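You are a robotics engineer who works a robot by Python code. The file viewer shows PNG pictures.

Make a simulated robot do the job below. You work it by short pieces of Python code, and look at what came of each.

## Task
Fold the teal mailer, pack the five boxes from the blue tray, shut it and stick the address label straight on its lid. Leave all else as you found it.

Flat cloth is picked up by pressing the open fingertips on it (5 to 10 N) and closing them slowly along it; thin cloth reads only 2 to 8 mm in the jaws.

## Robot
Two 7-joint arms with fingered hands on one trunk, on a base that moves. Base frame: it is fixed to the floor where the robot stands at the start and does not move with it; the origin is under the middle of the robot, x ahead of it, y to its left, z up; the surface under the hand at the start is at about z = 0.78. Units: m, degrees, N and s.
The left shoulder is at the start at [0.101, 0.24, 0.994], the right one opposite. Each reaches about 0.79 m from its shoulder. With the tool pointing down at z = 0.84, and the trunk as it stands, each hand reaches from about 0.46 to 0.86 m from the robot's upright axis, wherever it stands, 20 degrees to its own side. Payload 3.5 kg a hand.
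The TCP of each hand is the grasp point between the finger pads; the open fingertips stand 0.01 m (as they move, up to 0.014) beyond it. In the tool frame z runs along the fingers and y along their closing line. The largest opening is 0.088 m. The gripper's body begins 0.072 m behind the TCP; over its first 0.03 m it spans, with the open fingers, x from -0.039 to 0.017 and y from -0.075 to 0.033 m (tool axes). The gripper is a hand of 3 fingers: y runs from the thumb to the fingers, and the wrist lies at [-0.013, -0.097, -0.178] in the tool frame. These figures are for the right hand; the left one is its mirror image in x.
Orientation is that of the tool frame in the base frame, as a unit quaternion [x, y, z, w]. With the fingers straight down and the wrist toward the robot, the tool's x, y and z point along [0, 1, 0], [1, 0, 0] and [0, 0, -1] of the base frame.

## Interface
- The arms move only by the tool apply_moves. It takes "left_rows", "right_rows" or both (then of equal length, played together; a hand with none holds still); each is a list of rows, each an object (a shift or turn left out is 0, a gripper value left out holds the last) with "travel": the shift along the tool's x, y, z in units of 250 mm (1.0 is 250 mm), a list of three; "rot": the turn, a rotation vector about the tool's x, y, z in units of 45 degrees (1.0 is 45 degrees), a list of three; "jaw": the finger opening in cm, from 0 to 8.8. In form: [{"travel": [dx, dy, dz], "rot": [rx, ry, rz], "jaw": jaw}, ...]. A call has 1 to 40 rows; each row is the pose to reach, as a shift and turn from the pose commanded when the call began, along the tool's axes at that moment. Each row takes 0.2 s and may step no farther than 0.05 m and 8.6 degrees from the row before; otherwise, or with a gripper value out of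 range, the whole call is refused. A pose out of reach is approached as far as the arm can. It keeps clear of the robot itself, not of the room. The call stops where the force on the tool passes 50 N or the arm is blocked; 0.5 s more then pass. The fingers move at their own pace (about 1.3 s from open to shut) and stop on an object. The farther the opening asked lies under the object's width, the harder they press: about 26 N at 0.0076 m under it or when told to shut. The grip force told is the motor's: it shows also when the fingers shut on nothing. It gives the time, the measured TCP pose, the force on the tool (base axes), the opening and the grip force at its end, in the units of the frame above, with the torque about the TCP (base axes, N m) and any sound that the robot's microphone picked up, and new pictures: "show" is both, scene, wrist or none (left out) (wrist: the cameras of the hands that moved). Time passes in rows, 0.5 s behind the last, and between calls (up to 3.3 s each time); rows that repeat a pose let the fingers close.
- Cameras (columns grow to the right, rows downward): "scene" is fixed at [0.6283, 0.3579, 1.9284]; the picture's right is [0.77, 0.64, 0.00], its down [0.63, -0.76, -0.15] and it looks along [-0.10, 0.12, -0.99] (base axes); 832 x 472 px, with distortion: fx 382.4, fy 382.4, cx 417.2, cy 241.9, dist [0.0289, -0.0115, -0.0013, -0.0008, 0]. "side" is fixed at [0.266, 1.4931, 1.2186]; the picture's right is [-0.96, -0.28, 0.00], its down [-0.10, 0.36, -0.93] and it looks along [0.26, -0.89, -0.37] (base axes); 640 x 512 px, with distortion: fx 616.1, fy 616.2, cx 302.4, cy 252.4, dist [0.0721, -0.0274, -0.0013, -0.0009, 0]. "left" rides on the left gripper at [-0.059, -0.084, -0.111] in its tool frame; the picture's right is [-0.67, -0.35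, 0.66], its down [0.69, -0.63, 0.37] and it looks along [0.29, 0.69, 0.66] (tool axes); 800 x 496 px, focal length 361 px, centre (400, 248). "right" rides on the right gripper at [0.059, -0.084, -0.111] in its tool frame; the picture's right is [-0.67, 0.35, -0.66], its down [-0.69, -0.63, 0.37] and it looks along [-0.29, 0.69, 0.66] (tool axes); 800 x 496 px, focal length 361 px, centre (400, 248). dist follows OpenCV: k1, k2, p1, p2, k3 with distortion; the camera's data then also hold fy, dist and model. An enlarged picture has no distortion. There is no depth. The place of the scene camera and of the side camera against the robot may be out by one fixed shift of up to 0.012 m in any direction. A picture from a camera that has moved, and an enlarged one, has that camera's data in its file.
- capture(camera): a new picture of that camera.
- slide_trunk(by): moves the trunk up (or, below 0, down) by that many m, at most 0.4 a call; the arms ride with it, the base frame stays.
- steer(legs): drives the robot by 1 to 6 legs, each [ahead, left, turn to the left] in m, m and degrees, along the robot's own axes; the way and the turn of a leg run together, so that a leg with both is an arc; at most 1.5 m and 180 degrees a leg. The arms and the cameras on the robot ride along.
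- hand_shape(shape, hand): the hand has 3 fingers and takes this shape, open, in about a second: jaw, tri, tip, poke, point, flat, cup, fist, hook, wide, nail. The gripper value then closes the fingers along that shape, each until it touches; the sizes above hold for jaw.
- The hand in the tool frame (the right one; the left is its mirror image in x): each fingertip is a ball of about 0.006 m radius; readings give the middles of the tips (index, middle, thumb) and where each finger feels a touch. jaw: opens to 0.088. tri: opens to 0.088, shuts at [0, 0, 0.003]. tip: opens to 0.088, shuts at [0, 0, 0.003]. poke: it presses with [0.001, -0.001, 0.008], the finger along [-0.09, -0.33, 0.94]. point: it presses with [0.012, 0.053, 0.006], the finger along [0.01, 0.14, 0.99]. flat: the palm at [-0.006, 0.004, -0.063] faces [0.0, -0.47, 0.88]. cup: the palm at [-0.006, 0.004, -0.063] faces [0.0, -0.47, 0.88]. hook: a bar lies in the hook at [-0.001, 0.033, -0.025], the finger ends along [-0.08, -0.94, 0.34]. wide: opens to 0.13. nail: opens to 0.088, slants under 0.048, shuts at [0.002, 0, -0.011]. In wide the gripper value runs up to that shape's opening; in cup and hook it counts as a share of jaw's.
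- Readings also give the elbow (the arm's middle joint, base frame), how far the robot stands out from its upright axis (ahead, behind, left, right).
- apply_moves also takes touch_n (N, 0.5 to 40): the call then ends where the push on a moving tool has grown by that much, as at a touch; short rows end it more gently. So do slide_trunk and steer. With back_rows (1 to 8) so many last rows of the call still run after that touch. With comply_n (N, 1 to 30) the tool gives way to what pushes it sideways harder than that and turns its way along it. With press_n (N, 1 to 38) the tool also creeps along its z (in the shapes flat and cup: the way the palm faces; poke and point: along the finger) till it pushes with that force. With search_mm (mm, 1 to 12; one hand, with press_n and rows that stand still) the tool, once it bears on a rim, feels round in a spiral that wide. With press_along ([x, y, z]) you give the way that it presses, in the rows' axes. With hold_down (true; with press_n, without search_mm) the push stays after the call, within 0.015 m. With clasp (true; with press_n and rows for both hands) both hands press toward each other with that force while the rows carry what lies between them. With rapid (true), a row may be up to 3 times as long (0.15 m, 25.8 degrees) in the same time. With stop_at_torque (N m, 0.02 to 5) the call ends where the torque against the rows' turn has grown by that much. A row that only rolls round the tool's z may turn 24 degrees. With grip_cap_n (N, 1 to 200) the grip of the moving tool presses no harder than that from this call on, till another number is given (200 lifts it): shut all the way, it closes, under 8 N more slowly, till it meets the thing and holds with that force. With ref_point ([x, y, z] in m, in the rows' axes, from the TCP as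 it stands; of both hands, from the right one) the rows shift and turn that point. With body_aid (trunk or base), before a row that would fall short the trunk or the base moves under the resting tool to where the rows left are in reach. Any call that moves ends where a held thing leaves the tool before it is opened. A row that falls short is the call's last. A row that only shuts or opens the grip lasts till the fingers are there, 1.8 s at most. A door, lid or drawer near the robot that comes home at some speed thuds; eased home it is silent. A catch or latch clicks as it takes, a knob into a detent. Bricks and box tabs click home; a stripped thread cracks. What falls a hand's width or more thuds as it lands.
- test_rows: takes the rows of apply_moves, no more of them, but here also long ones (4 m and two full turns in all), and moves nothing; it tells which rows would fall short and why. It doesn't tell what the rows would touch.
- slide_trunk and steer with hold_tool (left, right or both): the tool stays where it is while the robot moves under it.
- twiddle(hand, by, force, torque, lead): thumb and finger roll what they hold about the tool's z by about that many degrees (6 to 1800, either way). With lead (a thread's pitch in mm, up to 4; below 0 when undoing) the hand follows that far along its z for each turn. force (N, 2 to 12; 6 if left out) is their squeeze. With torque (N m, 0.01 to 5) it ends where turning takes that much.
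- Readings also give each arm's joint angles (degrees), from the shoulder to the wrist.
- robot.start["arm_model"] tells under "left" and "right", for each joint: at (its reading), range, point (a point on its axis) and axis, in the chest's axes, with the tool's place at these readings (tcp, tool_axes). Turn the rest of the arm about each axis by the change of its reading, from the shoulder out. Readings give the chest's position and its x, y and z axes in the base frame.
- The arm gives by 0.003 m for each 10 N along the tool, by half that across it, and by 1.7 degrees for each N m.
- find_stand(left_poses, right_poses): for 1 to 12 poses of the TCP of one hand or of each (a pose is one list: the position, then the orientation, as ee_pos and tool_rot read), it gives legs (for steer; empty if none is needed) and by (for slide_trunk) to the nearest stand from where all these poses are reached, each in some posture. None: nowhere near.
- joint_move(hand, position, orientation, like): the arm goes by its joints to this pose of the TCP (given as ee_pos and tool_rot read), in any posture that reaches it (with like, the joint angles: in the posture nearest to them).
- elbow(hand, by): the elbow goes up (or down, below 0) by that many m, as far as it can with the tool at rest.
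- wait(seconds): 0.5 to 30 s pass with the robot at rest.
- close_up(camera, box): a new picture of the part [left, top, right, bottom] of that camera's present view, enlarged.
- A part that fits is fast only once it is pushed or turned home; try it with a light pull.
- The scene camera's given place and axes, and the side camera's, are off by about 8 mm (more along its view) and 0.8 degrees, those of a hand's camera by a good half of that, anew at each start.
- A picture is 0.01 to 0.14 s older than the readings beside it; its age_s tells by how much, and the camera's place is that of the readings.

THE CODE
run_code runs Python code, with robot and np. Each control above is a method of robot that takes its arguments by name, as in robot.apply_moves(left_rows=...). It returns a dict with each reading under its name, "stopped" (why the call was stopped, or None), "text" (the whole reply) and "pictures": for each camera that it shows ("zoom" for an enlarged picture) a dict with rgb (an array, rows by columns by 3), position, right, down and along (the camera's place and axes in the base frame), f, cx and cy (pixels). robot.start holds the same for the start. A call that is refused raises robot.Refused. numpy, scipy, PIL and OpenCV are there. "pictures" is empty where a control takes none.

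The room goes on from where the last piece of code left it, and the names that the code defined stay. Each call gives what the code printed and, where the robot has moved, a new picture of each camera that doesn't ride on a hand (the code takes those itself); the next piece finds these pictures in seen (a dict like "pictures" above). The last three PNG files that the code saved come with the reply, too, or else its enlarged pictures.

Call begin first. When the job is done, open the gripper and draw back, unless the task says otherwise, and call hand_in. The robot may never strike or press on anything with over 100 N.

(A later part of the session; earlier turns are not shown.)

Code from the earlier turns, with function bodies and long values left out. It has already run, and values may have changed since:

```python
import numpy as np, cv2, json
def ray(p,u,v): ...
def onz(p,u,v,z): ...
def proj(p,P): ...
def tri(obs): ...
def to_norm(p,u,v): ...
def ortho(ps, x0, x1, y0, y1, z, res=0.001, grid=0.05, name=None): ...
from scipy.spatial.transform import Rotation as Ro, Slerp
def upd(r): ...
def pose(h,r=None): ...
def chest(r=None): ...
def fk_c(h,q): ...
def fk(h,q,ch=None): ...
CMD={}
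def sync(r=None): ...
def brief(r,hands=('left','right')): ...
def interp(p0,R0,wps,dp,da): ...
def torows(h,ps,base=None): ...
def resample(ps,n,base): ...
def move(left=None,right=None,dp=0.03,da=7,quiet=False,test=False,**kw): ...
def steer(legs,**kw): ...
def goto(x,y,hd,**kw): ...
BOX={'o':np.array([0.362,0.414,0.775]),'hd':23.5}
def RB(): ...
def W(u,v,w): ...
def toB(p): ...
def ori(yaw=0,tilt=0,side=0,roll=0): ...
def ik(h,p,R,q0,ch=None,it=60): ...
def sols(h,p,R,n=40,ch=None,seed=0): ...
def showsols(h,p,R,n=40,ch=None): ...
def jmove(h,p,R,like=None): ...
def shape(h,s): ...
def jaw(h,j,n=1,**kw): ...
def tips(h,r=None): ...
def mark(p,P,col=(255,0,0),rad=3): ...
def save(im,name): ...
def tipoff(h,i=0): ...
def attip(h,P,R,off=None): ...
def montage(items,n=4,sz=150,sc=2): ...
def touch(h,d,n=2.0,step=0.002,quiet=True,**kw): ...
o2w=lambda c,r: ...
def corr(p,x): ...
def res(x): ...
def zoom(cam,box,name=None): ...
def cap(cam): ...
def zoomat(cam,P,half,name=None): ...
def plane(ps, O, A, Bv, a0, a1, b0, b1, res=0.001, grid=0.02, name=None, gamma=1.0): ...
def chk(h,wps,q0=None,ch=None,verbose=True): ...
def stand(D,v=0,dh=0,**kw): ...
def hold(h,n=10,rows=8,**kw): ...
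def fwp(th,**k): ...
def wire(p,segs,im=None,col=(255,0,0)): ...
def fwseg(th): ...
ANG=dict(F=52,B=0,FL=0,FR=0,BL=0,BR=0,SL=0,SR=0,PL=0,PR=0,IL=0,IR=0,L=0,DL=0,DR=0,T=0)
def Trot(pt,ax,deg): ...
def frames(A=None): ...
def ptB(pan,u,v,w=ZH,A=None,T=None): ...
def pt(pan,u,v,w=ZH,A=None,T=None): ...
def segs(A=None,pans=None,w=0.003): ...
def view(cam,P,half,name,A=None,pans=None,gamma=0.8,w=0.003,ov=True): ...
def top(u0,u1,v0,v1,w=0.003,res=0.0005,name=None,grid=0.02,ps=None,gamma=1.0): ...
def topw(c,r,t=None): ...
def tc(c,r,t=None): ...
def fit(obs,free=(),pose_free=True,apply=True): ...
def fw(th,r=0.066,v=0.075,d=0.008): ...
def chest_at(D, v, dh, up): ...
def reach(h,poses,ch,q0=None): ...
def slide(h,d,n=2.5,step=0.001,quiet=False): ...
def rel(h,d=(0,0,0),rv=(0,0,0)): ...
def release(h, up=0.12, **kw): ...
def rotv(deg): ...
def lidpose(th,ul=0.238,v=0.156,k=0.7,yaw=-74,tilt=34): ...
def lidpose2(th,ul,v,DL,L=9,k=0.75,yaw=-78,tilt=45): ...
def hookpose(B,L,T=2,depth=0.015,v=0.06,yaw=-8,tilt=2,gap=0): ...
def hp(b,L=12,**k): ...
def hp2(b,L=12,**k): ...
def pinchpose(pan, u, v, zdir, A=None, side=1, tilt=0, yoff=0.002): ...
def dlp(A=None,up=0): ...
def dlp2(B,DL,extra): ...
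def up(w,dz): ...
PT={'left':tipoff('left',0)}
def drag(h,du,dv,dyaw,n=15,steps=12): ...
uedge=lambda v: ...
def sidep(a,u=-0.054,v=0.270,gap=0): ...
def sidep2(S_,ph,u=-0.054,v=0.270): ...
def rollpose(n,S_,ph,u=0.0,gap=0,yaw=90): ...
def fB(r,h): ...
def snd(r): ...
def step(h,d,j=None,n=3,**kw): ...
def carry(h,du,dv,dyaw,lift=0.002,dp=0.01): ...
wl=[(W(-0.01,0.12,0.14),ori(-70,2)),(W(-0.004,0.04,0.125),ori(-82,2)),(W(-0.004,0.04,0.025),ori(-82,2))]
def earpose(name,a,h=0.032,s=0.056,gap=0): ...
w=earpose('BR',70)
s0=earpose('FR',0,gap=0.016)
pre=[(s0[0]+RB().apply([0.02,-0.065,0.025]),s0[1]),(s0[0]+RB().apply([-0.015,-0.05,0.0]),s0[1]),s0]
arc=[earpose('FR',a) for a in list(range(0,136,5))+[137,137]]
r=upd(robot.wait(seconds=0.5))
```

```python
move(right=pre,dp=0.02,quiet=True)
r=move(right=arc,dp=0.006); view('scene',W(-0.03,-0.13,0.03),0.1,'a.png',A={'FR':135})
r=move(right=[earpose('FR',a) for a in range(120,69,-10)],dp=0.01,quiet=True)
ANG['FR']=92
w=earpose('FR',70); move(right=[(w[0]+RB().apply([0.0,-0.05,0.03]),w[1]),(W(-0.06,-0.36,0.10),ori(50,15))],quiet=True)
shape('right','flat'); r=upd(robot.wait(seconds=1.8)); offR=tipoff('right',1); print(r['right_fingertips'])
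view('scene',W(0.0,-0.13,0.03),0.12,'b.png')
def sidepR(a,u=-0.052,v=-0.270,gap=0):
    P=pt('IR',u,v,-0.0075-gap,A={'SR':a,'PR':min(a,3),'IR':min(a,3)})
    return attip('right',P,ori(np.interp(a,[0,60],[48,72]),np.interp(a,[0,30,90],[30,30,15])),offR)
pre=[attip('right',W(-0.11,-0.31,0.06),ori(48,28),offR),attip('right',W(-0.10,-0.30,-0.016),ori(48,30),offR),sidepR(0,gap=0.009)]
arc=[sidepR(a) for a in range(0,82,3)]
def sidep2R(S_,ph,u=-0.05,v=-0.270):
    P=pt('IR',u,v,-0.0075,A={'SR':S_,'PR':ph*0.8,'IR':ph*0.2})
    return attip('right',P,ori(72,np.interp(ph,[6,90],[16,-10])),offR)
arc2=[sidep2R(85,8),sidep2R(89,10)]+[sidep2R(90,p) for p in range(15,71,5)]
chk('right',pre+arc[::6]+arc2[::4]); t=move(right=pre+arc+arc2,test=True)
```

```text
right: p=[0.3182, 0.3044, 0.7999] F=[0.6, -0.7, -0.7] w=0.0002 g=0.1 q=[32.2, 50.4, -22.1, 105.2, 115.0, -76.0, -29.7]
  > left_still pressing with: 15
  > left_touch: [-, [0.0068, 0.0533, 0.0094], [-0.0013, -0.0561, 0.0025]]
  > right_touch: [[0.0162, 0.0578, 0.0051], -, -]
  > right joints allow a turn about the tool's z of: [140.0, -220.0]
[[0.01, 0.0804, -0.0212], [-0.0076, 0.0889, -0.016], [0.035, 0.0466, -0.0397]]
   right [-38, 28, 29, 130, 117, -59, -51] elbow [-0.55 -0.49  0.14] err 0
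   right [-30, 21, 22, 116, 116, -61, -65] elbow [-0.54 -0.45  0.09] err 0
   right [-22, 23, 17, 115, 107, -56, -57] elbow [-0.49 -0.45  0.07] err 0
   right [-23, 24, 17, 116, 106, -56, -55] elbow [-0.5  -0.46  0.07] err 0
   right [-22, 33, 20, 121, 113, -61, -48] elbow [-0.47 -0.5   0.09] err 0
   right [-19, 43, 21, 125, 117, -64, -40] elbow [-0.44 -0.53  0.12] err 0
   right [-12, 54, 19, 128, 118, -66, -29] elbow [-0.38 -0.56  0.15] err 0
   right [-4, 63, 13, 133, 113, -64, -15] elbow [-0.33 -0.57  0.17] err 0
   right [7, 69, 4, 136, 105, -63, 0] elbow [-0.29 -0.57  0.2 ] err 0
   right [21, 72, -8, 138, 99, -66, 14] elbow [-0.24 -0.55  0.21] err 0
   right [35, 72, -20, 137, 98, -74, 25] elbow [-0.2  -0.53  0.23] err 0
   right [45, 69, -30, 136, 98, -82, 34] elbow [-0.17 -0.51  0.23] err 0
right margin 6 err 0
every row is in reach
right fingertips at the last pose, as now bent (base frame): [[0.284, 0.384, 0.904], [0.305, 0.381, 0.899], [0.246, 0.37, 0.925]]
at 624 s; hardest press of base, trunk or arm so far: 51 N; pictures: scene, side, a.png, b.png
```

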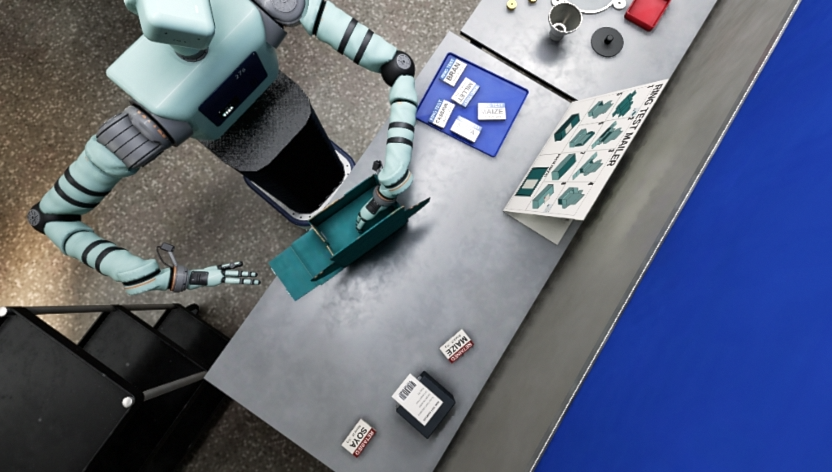

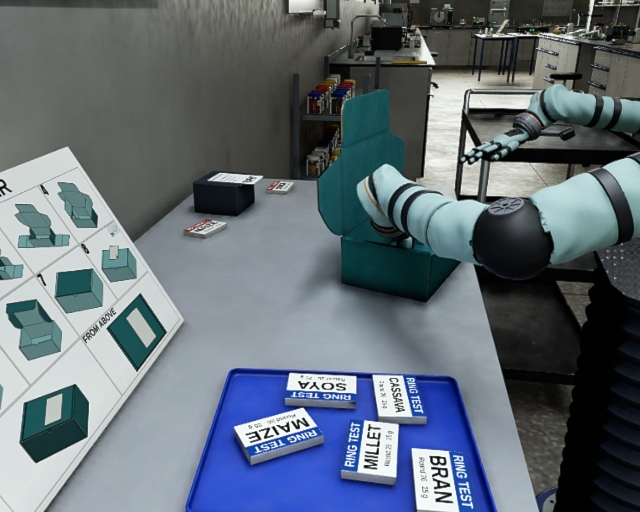

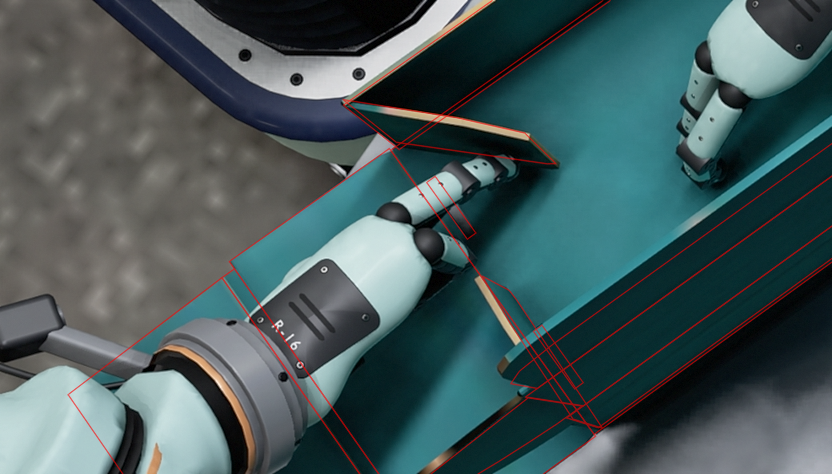

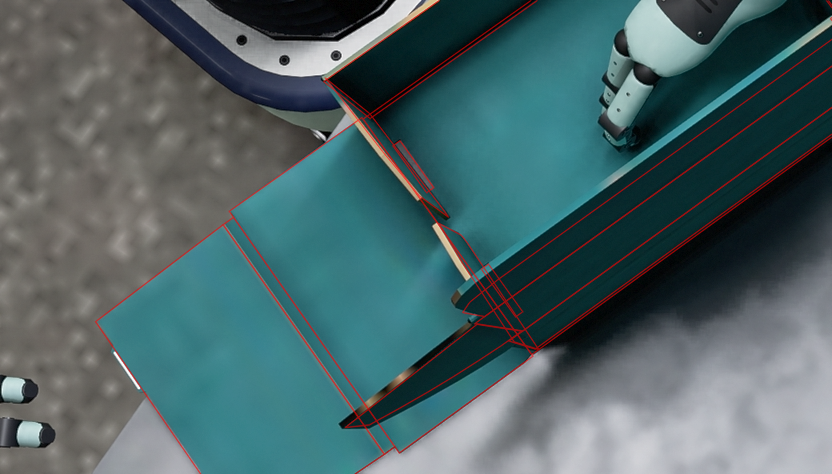

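```python
move(right=pre[:2],dp=0.02,quiet=True); move(right=pre[2:],dp=0.008,quiet=True)
r=move(right=arc[:16],dp=0.009); view('scene',W(0,-0.15,0.06),0.13,'a.png',A={'SR':45,'PR':3,'IR':3})
r=move(right=arc[16:],dp=0.009); view('scene',W(0,-0.12,0.06),0.13,'b.png',A={'SR':81,'PR':3,'IR':3})
z=cap('left'); save(z['rgb'],'c.png')
```

```text
right: p=[0.2094, 0.1641, 0.8333] F=[-1.4, -0.6, -1.1] w=0.0001 g=0.0 q=[-16.5, 47.2, 21.1, 126.7, 118.0, -65.6, -34.6]
  > left_still pressing with: 15
  > left_touch: [-, [0.0065, 0.0522, 0.0093], [-0.0003, -0.0547, 0.0029]]
  > right_touch: [[0.0142, 0.0896, -0.0218], -, -]
  > right joints allow a turn about the tool's z of: [50.0, -210.0]
right: p=[0.2333, 0.2331, 0.8897] F=[-0.5, -1.1, 0.5] w=0.0807 g=0.0 q=[0.6, 65.7, 9.4, 135.5, 107.9, -63.1, -6.7]
  > left_still pressing with: 15
  > left_touch: [-, [0.0063, 0.0521, 0.009], [-0.0001, -0.0551, 0.0027]]
  > right_touch: [-, [-0.0057, 0.0956, -0.016], -]
  > right joints allow a turn about the tool's z of: [20.0, -220.0]
at 635 s; hardest press of base, trunk or arm so far: 51 N; pictures: scene, side, a.png, b.png, c.png
```

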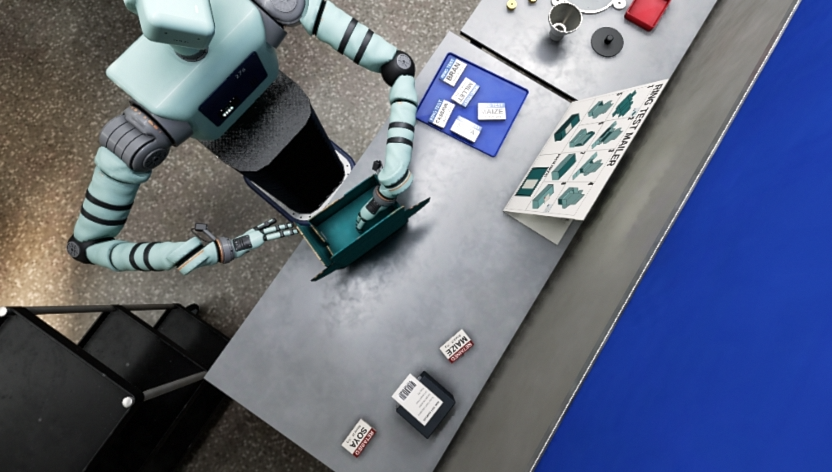

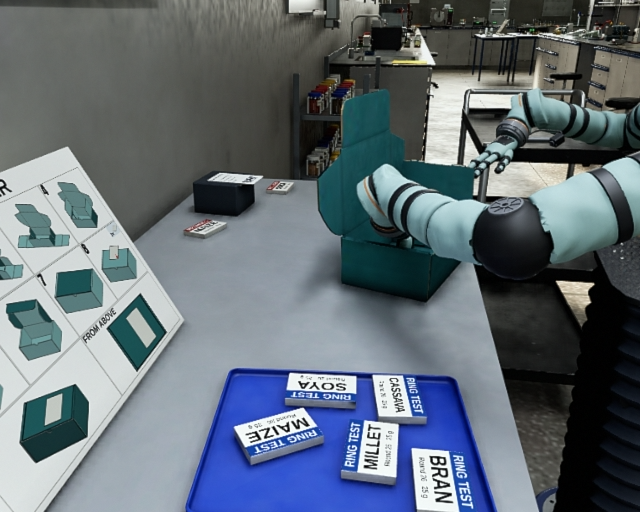

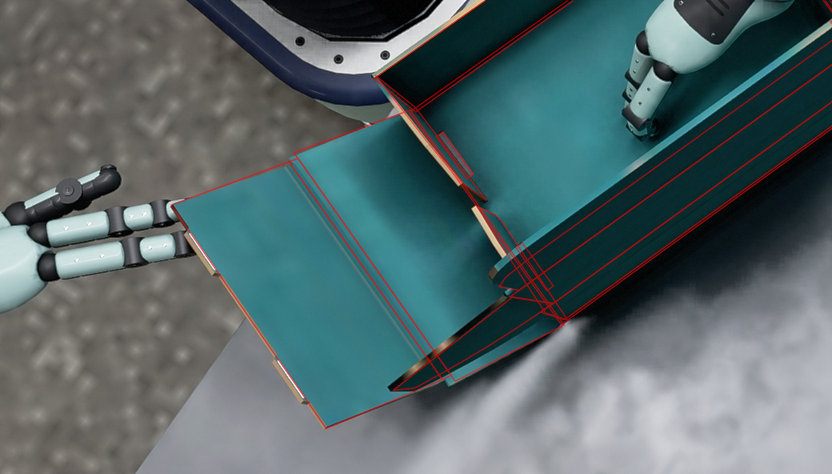

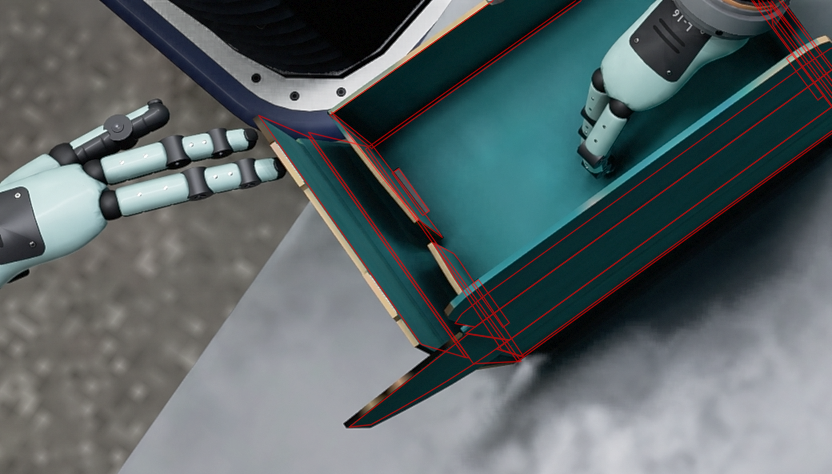

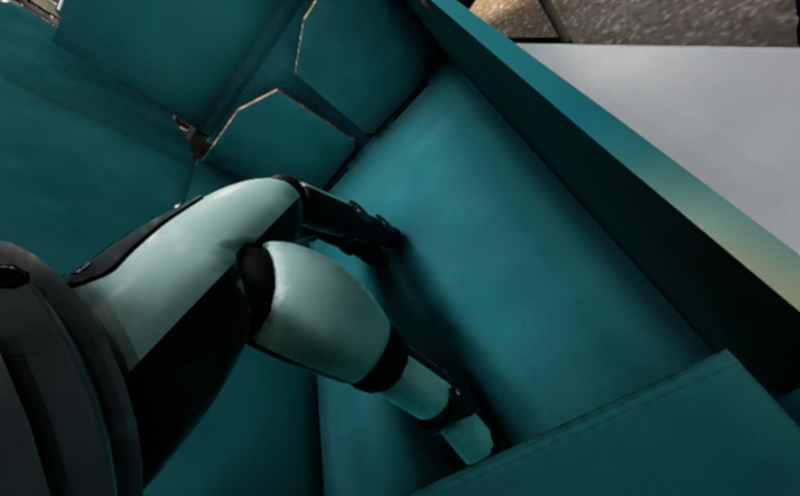

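```python
r=move(right=arc2,dp=0.006)
view('scene',W(0,-0.1,0.08),0.1,'a.png',A={'SR':90,'PR':56,'IR':14})
r=move(right=[sidep2R(90,60),sidep2R(88,50),sidep2R(82,45),sidep2R(74,40),sidep2R(66,35),sidep2R(58,30),sidep2R(50,25)],dp=0.01,quiet=True)
r=move(right=[rel('right',RB().apply([0,-0.03,0.0])),(W(-0.02,-0.30,0.13),ori(75,25))],quiet=True)
shape('right','jaw'); r=upd(robot.wait(seconds=0.5))
print((CMD['right'][0]-pose('right')[0]).round(4))
ANG.update(SR=66,PR=32,IR=4)
zb=view('scene',W(0,-0.1,0.08),0.12,'b.png')
def rollpose(n,S_,ph,u=0.0,gap=0,yaw=90):
    sg=1 if n=='L' else -1
    P_=min(ph*0.88,90); I_=ph-P_
    r_=np.interp(ph,[100,135,180],[0.060,0.056,0.049])
    F=ptB('I'+n,u,sg*(0.209+r_),-0.0062-gap,A={'S'+n:S_,'P'+n:P_,'I'+n:I_})
    t=np.interp(ph,[60,90,120],[30,16,0])
    D=(0.1288-sg*F[1])/np.cos(np.radians(t))
    o=0.067 if ph<112 else min(0.067,D-0.012)
    R=ori(-sg*yaw,t)
    return (W(*F)-R.apply([0,o/2+0.006,0.002]),R,o*100)
seq=[rollpose('R',66,36,gap=0.025),rollpose('R',78,42),rollpose('R',90,48)]+[rollpose('R',90,p) for p in (60,90,120,150,180)]
chk('right',seq); t=move(right=seq,test=True)
```

```text
right: p=[0.2487, 0.3086, 0.889] F=[-0.8, 0.3, 2.3] w=0.0807 g=0.0 q=[45.3, 67.4, -29.7, 136.3, 98.3, -84.8, 36.0]
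  > left_still pressing with: 15
  > left_touch: [-, [0.0068, 0.0532, 0.0093], [0.0003, -0.0545, 0.0033]]
  > right_touch: [-, [-0.0079, 0.0957, -0.0167], -]
  > right joints allow a turn about the tool's z of: [30.0, -100.0]
[ 0.0013 -0.0028 -0.0001]
   right [24, 59, -1, 105, 140, -80, -35] elbow [-0.23 -0.52  0.16] err 0
   right [31, 54, -9, 107, 129, -74, -30] elbow [-0.2  -0.49  0.15] err 0
   right [34, 50, -14, 107, 123, -71, -28] elbow [-0.19 -0.47  0.14] err 0
   right [34, 48, -15, 107, 121, -70, -28] elbow [-0.19 -0.46  0.13] err 0
   right [43, 51, -25, 107, 112, -74, -16] elbow [-0.16 -0.45  0.16] err 0
   right [53, 52, -37, 106, 106, -83, -2] elbow [-0.13 -0.43  0.19] err 0
   right [50, 52, -36, 105, 105, -81, -6] elbow [-0.14 -0.44  0.18] err 0
   right [48, 54, -35, 106, 106, -80, -8] elbow [-0.15 -0.45  0.18] err 0
right margin 24 err 0
every row is in reach
right fingertips at the last pose, as now bent (base frame): [[0.346, 0.364, 0.817], [0.359, 0.361, 0.816], [0.327, 0.265, 0.818]]
at 646 s; hardest press of base, trunk or arm so far: 51 N; pictures: scene, side, a.png, b.png
```

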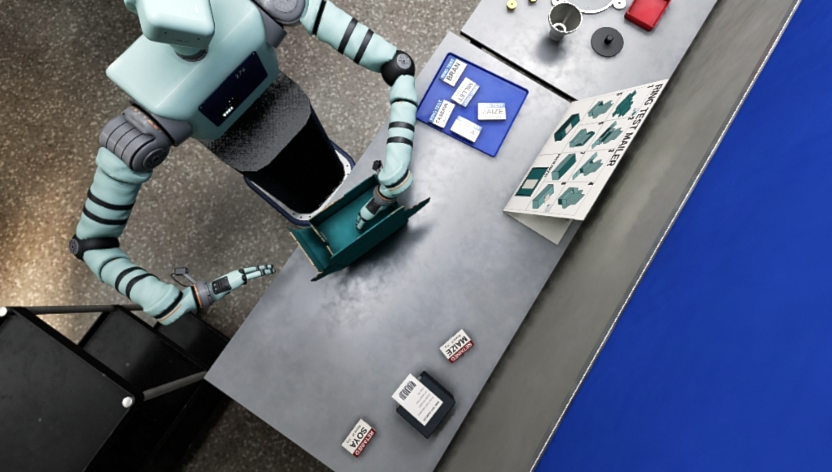

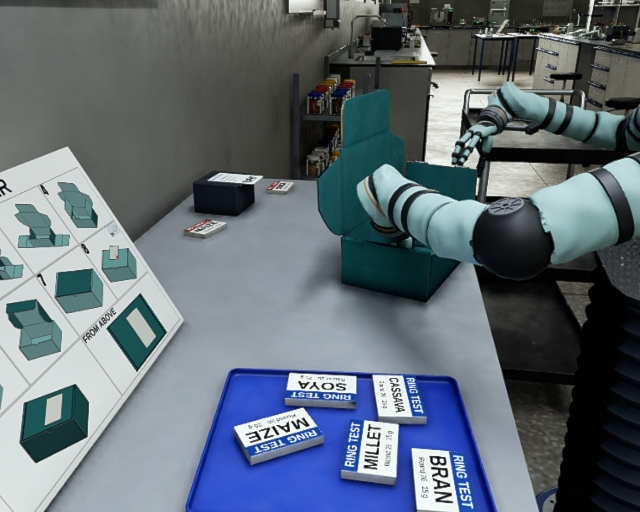

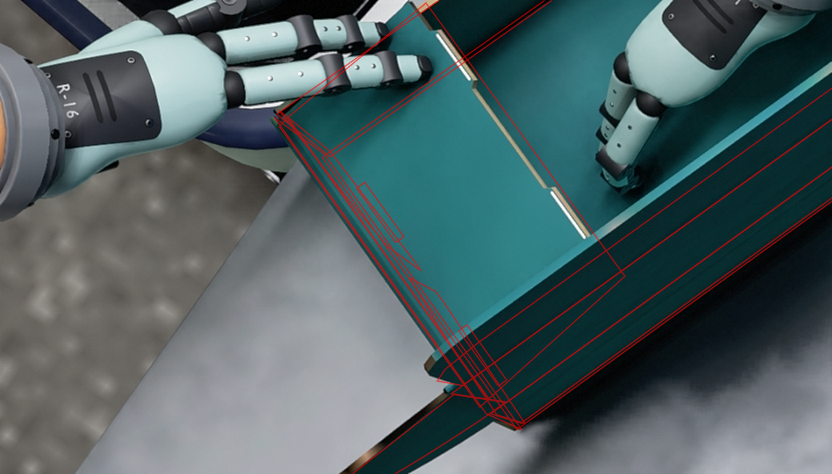

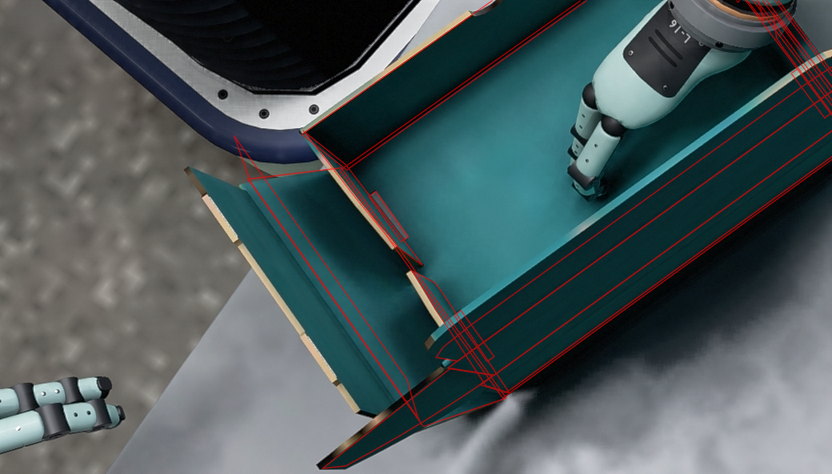

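```python
CMD['right']=pose('right')
r=move(right=rollpose('R',62,22,gap=0.022),quiet=True,dp=0.02)
r=upd(robot.wait(seconds=0.5)); print((CMD['right'][0]-pose('right')[0]).round(4)); CMD['right']=pose('right')
seq=[rollpose('R',62,22),rollpose('R',70,30),rollpose('R',80,40),rollpose('R',90,48)]+[rollpose('R',90,p) for p in (55,60,65,70,75,80,85,90,95,100,105,110)]
r=move(right=seq,dp=0.007,grip_cap_n=12)
view('scene',W(0,-0.08,0.08),0.1,'a.png',A={'SR':90,'PR':90,'IR':20})
z=cap('left'); save(z['rgb'],'b.png')
z=cap('right'); save(z['rgb'],'c.png')
```

```text
[-0.0014 -0.0001  0.0008]
right: p=[0.3429, 0.3322, 0.852] F=[0.6, 1.2, 0.8] w=0.0689 g=0.1 q=[48.0, 53.1, -31.1, 108.0, 108.1, -79.3, -6.8]
  > left_still pressing with: 15
  > left_touch: [-, [0.0069, 0.0532, 0.0094], [-0.001, -0.056, 0.0024]]
  > right_touch: [[0.0048, 0.0367, 0.0084], [-0.0091, 0.0414, 0.0103], -]
  > right joints allow a turn about the tool's z of: [110.0, -240.0]
at 655 s; hardest press of base, trunk or arm so far: 51 N; pictures: scene, side, a.png, b.png, c.png
```

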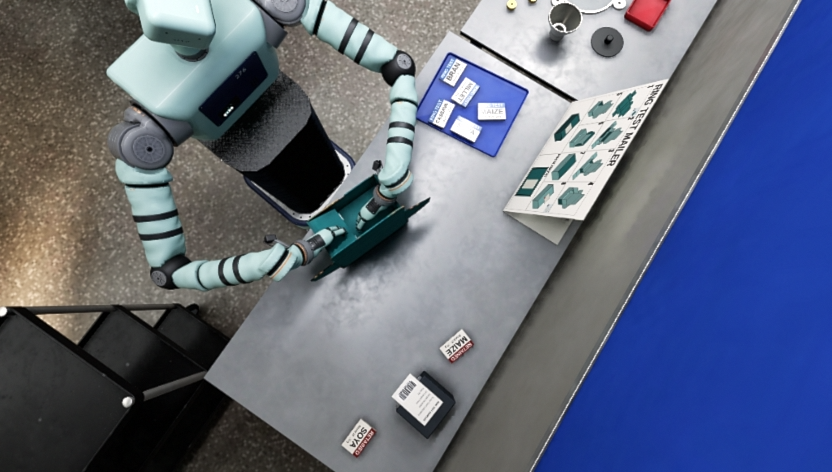

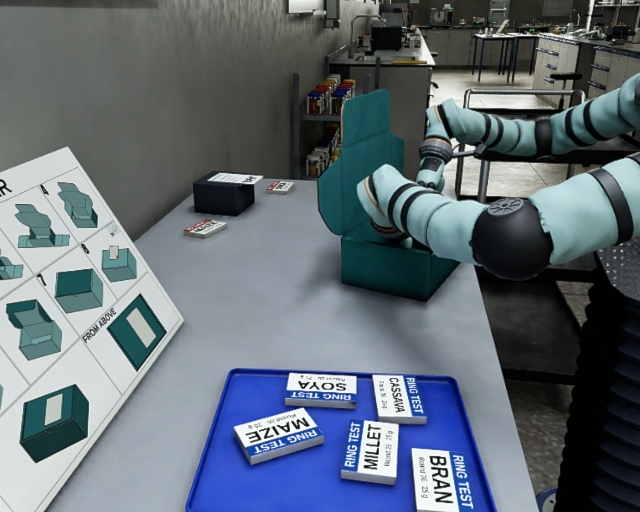

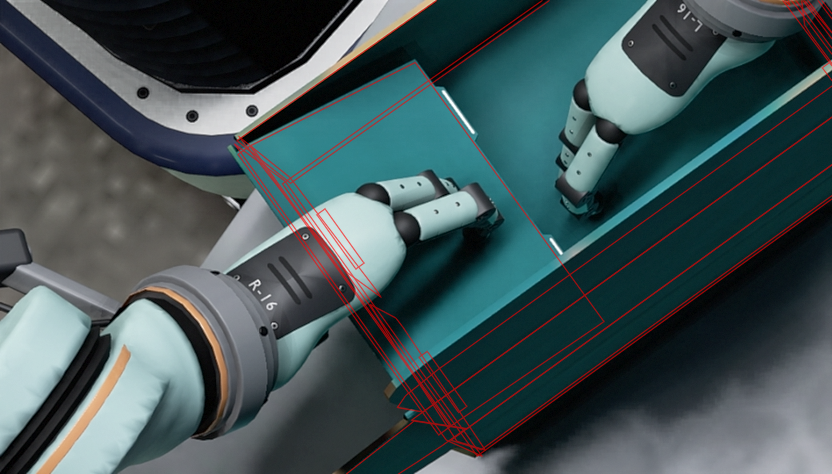

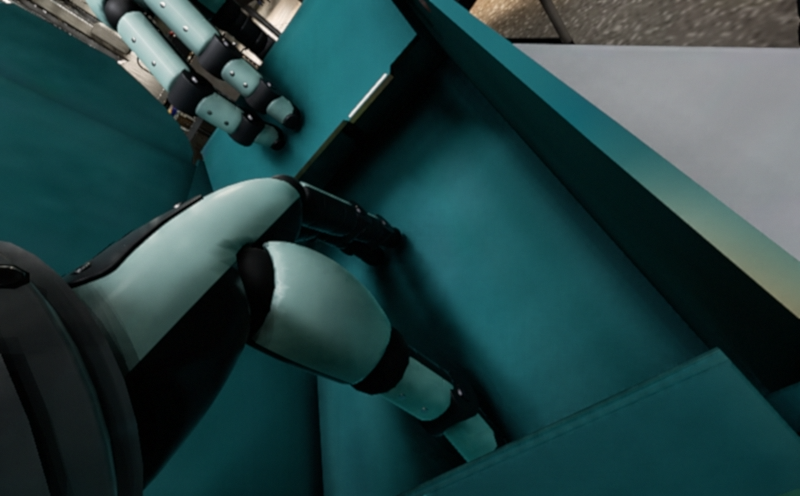

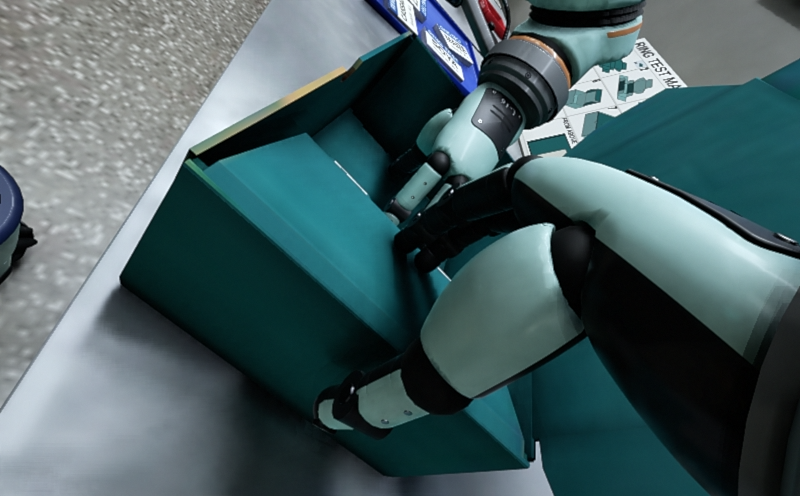

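```python
seq=[rollpose('R',90,p) for p in (116,122,128,134,140,145,150,155,160)]
r=move(right=seq+[seq[-1]]*3,dp=0.012,grip_cap_n=14,quiet=True)
print(toB(CMD['right'][0]).round(4),toB(pose('right')[0]).round(4),fB(r,'right'),r['right_width'],r['right_gripper_force'],r.get('right_touch'))
view('scene',W(0,-0.08,0.06),0.1,'a.png',A={'SR':90,'PR':90,'IR':70})
z=cap('left'); save(z['rgb'],'b.png')
z=cap('right'); save(z['rgb'],'c.png')
```

```text
[ 0.0017 -0.1107  0.0413] [ 0.0017 -0.1107  0.0413] [-0.2  1.7  1.6] 0.0296 0.0 [[0.0051, 0.017, 0.0044], [-0.0089, 0.0171, 0.0055], None]
at 658 s; hardest press of base, trunk or arm so far: 51 N; pictures: scene, side, a.png, b.png, c.png
```

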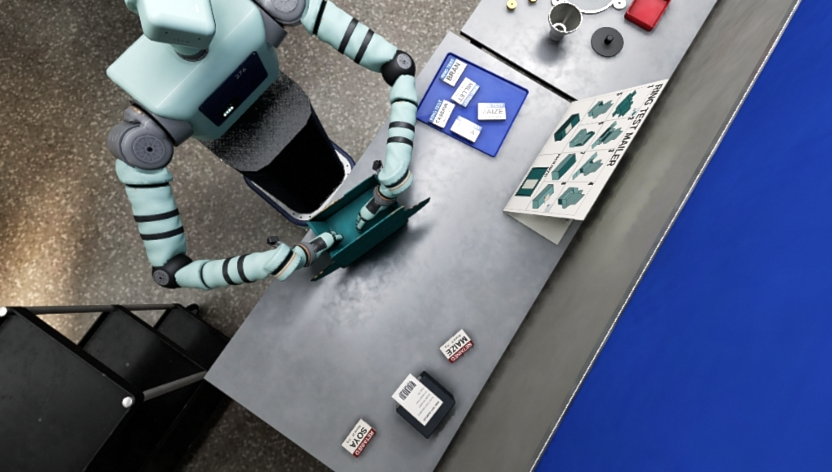

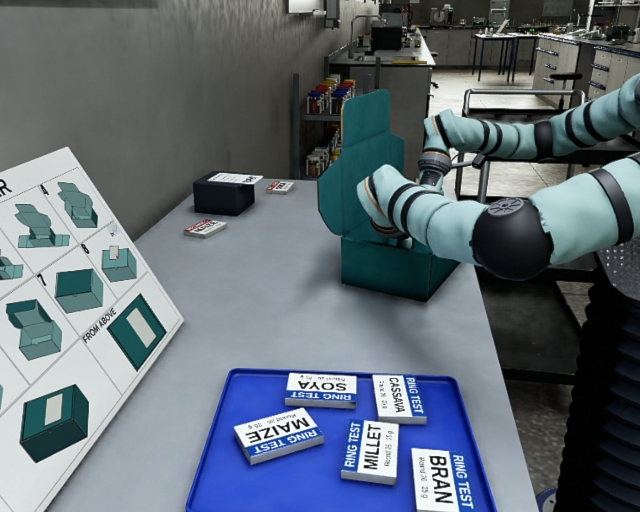

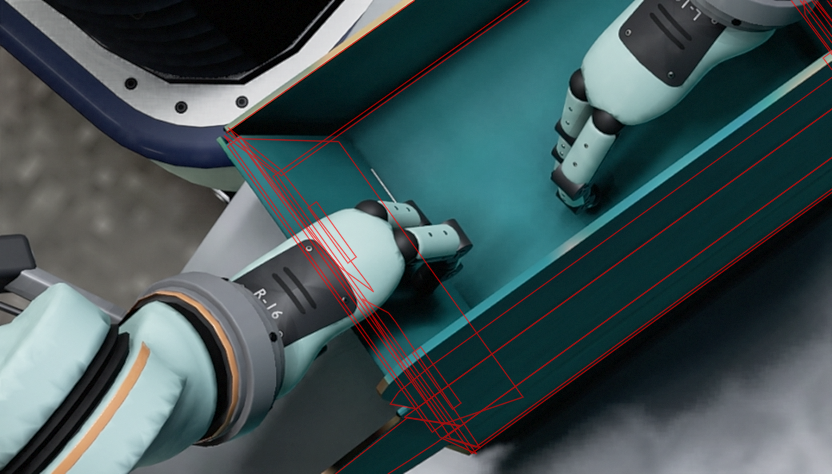

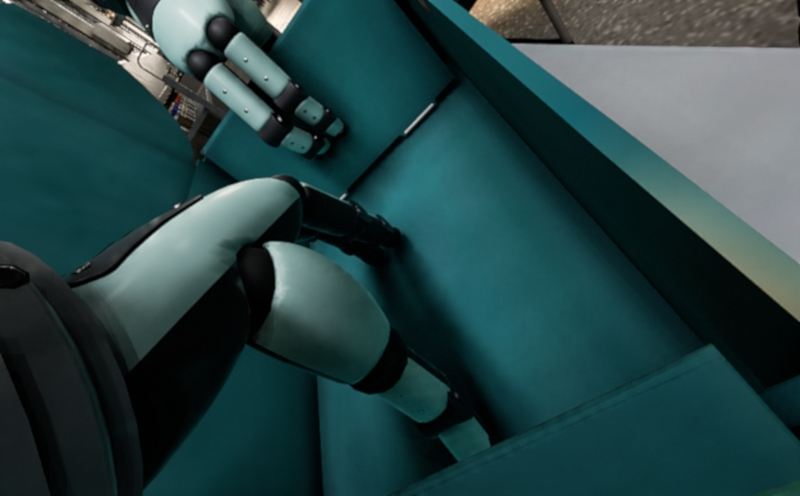

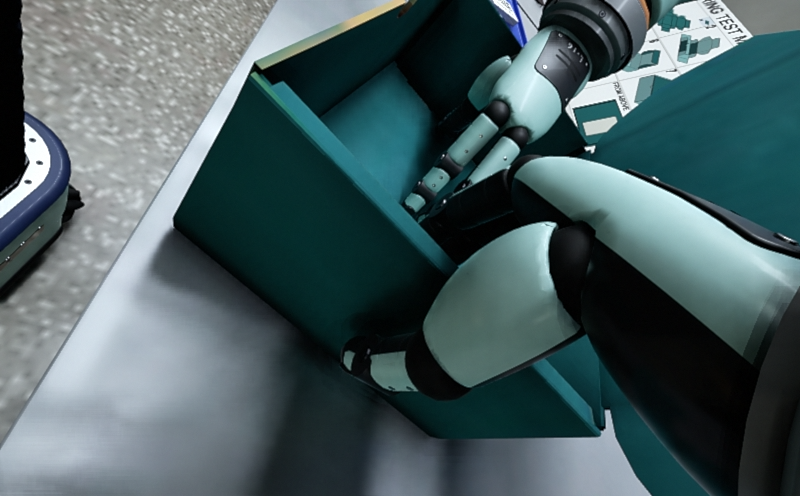

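```python
print(r['stopped'])
r=step('right',[0,0,-0.001],2.2,grip_cap_n=16)
r=step('right',[0,-0.002,-0.001],1.6,grip_cap_n=18)
r=step('right',[0,-0.0015,0],1.0,grip_cap_n=18)
zoom('left',[330,50,490,150],'a.png')
z=cap('right'); save(z['rgb'],'c.png')
```

```text
stopped in row 11 (right hand): the held thing left the tool; the commanded pose is now the measured one
[ 0.0003 -0.1095  0.0412] F [0.3 0.5 1. ] w 0.0229 g 6.2 [[0.0047, 0.0135, 0.0039], [-0.0088, 0.0139, 0.0043], [0.0006, -0.0101, 0.0022]] [] None
[ 0.0003 -0.1103  0.0419] F [0.3 2.8 2.3] w 0.0211 g 18.0 [[0.0049, 0.015, 0.0032], [-0.0091, 0.0151, 0.0044], [0.0006, -0.0093, 0.0017]] [] None
[ 0.0003 -0.1106  0.0419] F [1.5 5.7 1.8] w 0.0211 g 18.4 [[0.0049, 0.0149, 0.0046], [-0.009, 0.0144, 0.0043], [-0.0003, -0.0078, 0.0017]] [] None
at 660 s; hardest press of base, trunk or arm so far: 51 N; pictures: scene, side, a.png, c.png
```

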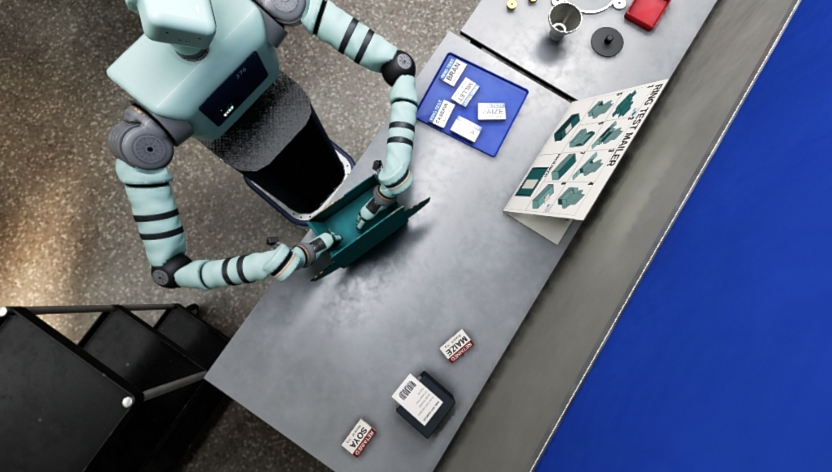

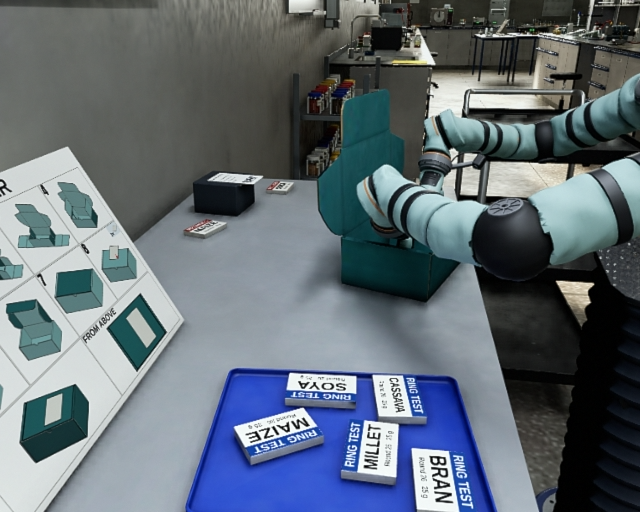

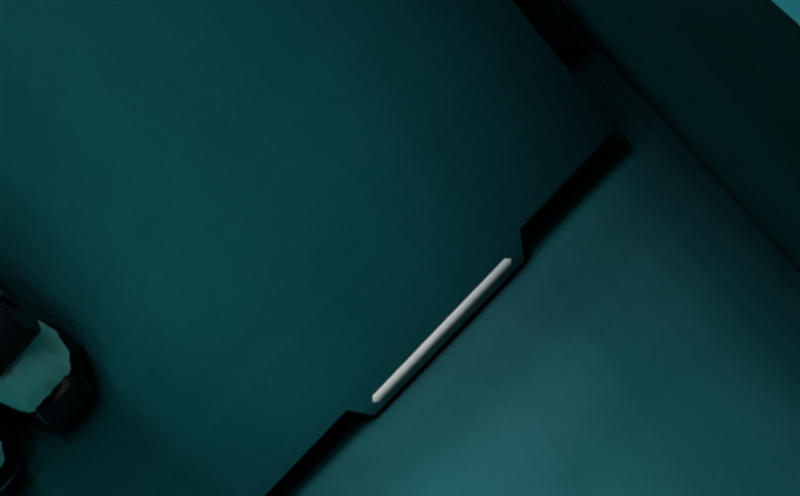

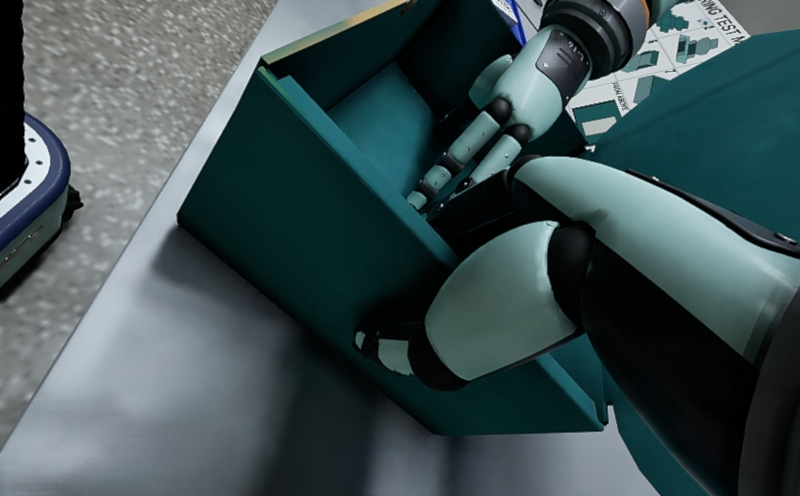

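```python
r=step('right',[0,0,0],0.0,n=5,grip_cap_n=27)
zoom('left',[330,50,490,150],'a.png')
z=cap('right'); save(z['rgb'],'c.png')
```

```text
[-0.0002 -0.1108  0.0403] F [0.1 3.7 1.9] w 0.0194 g 26.0 [[0.0031, 0.0129, 0.0034], [-0.01, 0.0131, 0.003], [-0.0004, -0.0069, 0.0009]] [] None
at 662 s; hardest press of base, trunk or arm so far: 51 N; pictures: scene, side, a.png, c.png
```

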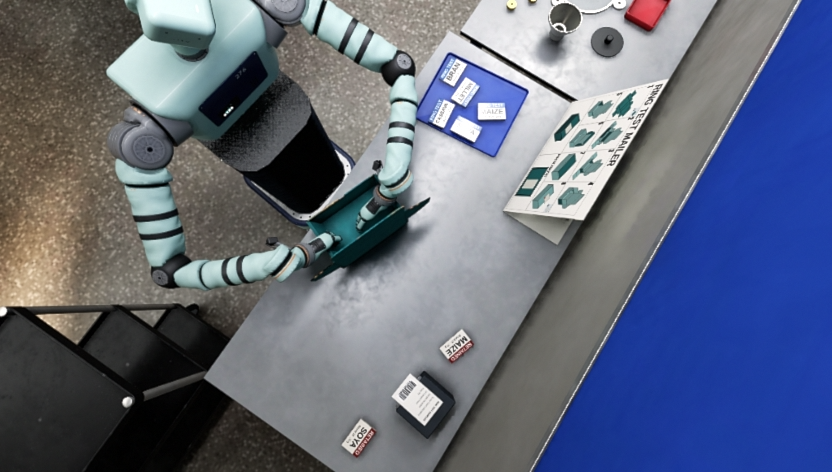

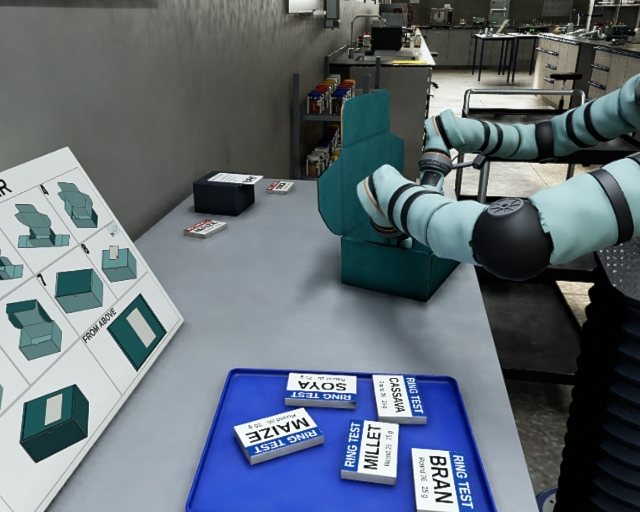

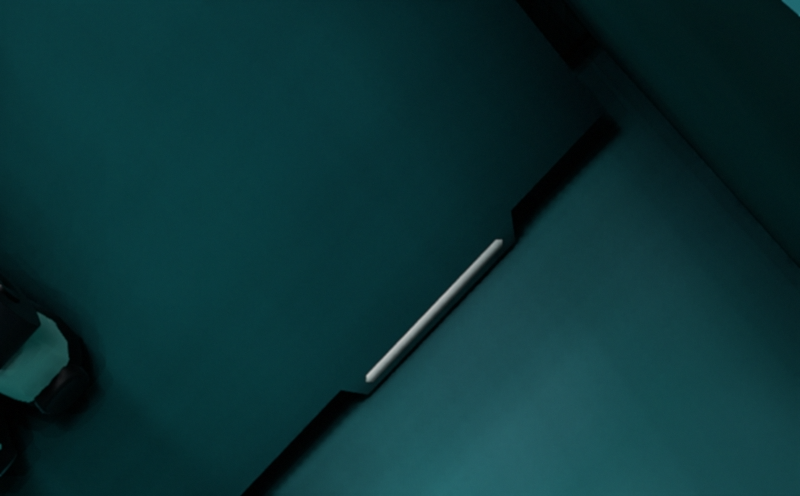

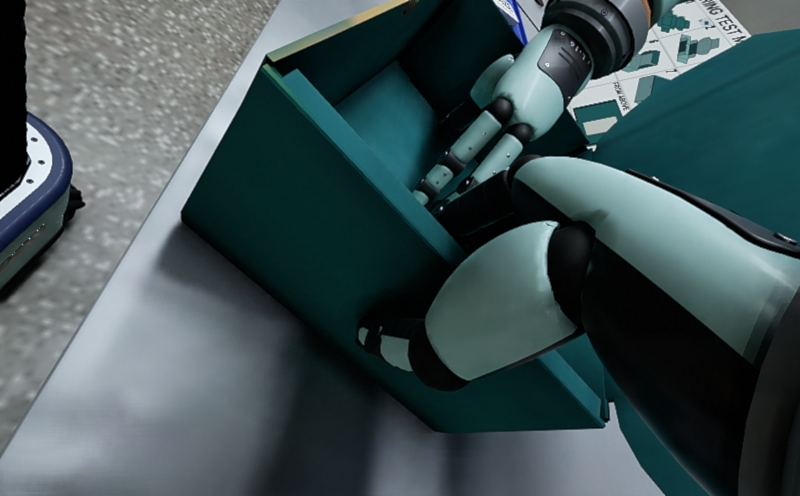

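```python
def step2(h,d,dtilt=0,j=None,n=3,**kw):
    p,R=CMD[h]; R2=R*Ro.from_rotvec([-np.radians(dtilt),0,0]); w=(p+RB().apply(d),R2,j) if j is not None else (p+RB().apply(d),R2)
    r=move(**{h:[w]*n},quiet=True,da=2,**kw); print(toB(pose(h)[0]).round(4),'F',fB(r,h),'T',r[h+'_ft_torque'],'w',r[h+'_width'],'g',r[h+'_gripper_force'],r.get(h+'_touch'),snd(r),r['stopped']); return r
r=step2('right',[0,0,0.001],3,0.0)
if r['right_width']>0.013: r=step2('right',[0,0,0.001],3,0.0)
zoom('left',[330,50,490,150],'a.png')
z=cap('right'); save(z['rgb'],'c.png')
```

```text
[ 0.0007 -0.1146  0.0392] F [ 1.7 -1.6 -0.1] T [-0.01, -0.03, -0.03] w 0.016 g 26.0 [[0.0068, 0.0093, 0.0023], [-0.0093, 0.0092, 0.0018], [0.0003, -0.0049, 0.0015]] [] None
[-0.0003 -0.1157  0.0401] F [-0.2 -4.6 -1.6] T [-0.06, 0.06, 0.05] w 0.0108 g 26.2 [[0.0017, 0.0063, 0.0019], [-0.0087, 0.0062, 0.0007], [-0.0009, -0.0029, 0.0014]] [] None
at 666 s; hardest press of base, trunk or arm so far: 51 N; pictures: scene, side, a.png, c.png
```

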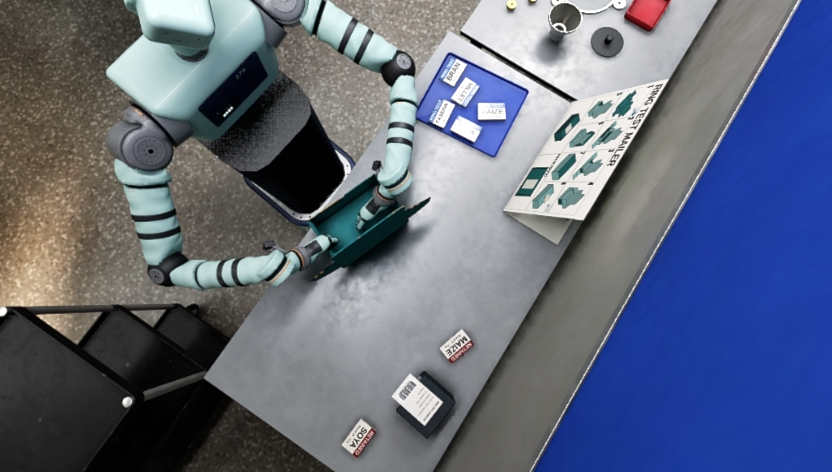

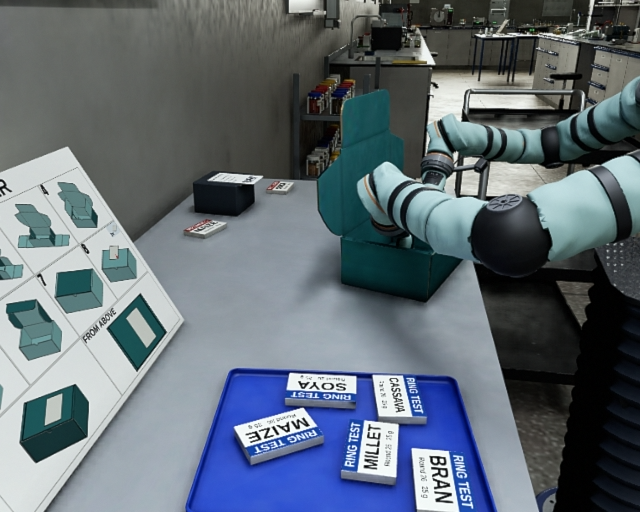

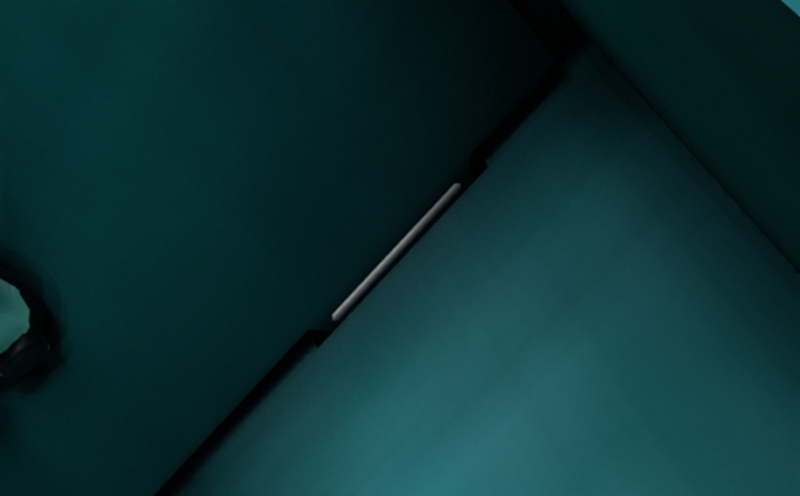

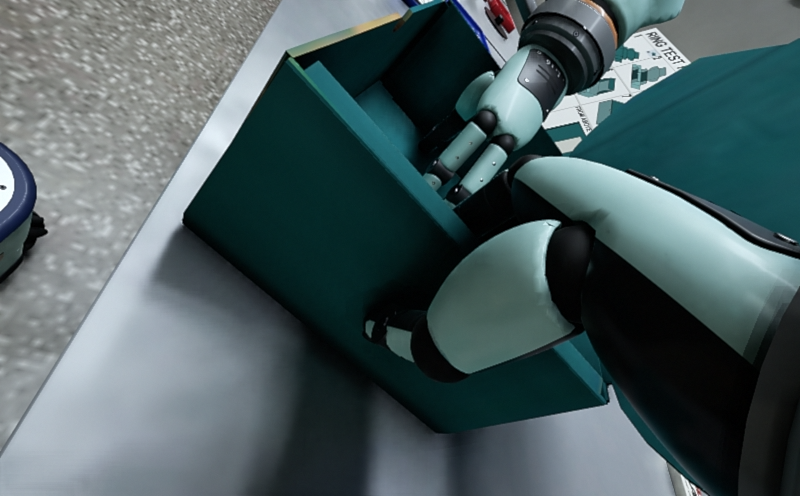

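```python
r=step2('right',[0,-0.0015,-0.001],-4,0.0)
r=step2('right',[0,0,-0.001],-4,0.0)
zoom('left',[330,50,490,150],'a.png')
r=step2('right',[0,0,0],0,1.5,grip_cap_n=200)
r=step2('right',[0,0,0],2,3.5)
zoom('left',[330,50,490,150],'b.png')
r=move(right=[rel('right',[0,0,0.075]),(W(-0.03,-0.22,0.16),ori(60,0))],quiet=True,dp=0.02)
z=cap('left'); save((255*(z['rgb']/255.)**0.7).astype(np.uint8),'c.png')
```

```text
[-0.0004 -0.1157  0.0401] F [-0.4 -2.5 -0.7] T [0.02, 0.02, 0.04] w 0.0107 g 26.0 [[0.0009, 0.0059, 0.0031], [-0.0095, 0.007, 0.0011], [-0.0003, -0.0029, 0.0004]] [] None
[-0.0002 -0.1157  0.0397] F [-2.3 -1.4  2.1] T [0.03, 0.0, 0.08] w 0.0107 g 25.5 [[0.0019, 0.0071, 0.0019], [-0.0091, 0.0053, 0.0011], [-0.0013, -0.003, 0.0015]] [] None
[ 0.0006 -0.1145  0.0402] F [-1.4 -0.6  1.6] T [-0.01, 0.02, 0.03] w 0.0165 g 0.0 [[-0.001, 0.008, 0.0025], [-0.0079, 0.0073, 0.0022], [-0.0011, -0.0043, 0.0013]] ['heard: click, click'] None
[ 0.0004 -0.1149  0.0401] F [-0.2 -0.1  0.4] T [-0.02, 0.01, 0.03] w 0.0351 g 0.0 None [] None
at 673 s; hardest press of base, trunk or arm so far: 51 N; pictures: scene, side, a.png, b.png, c.png
```

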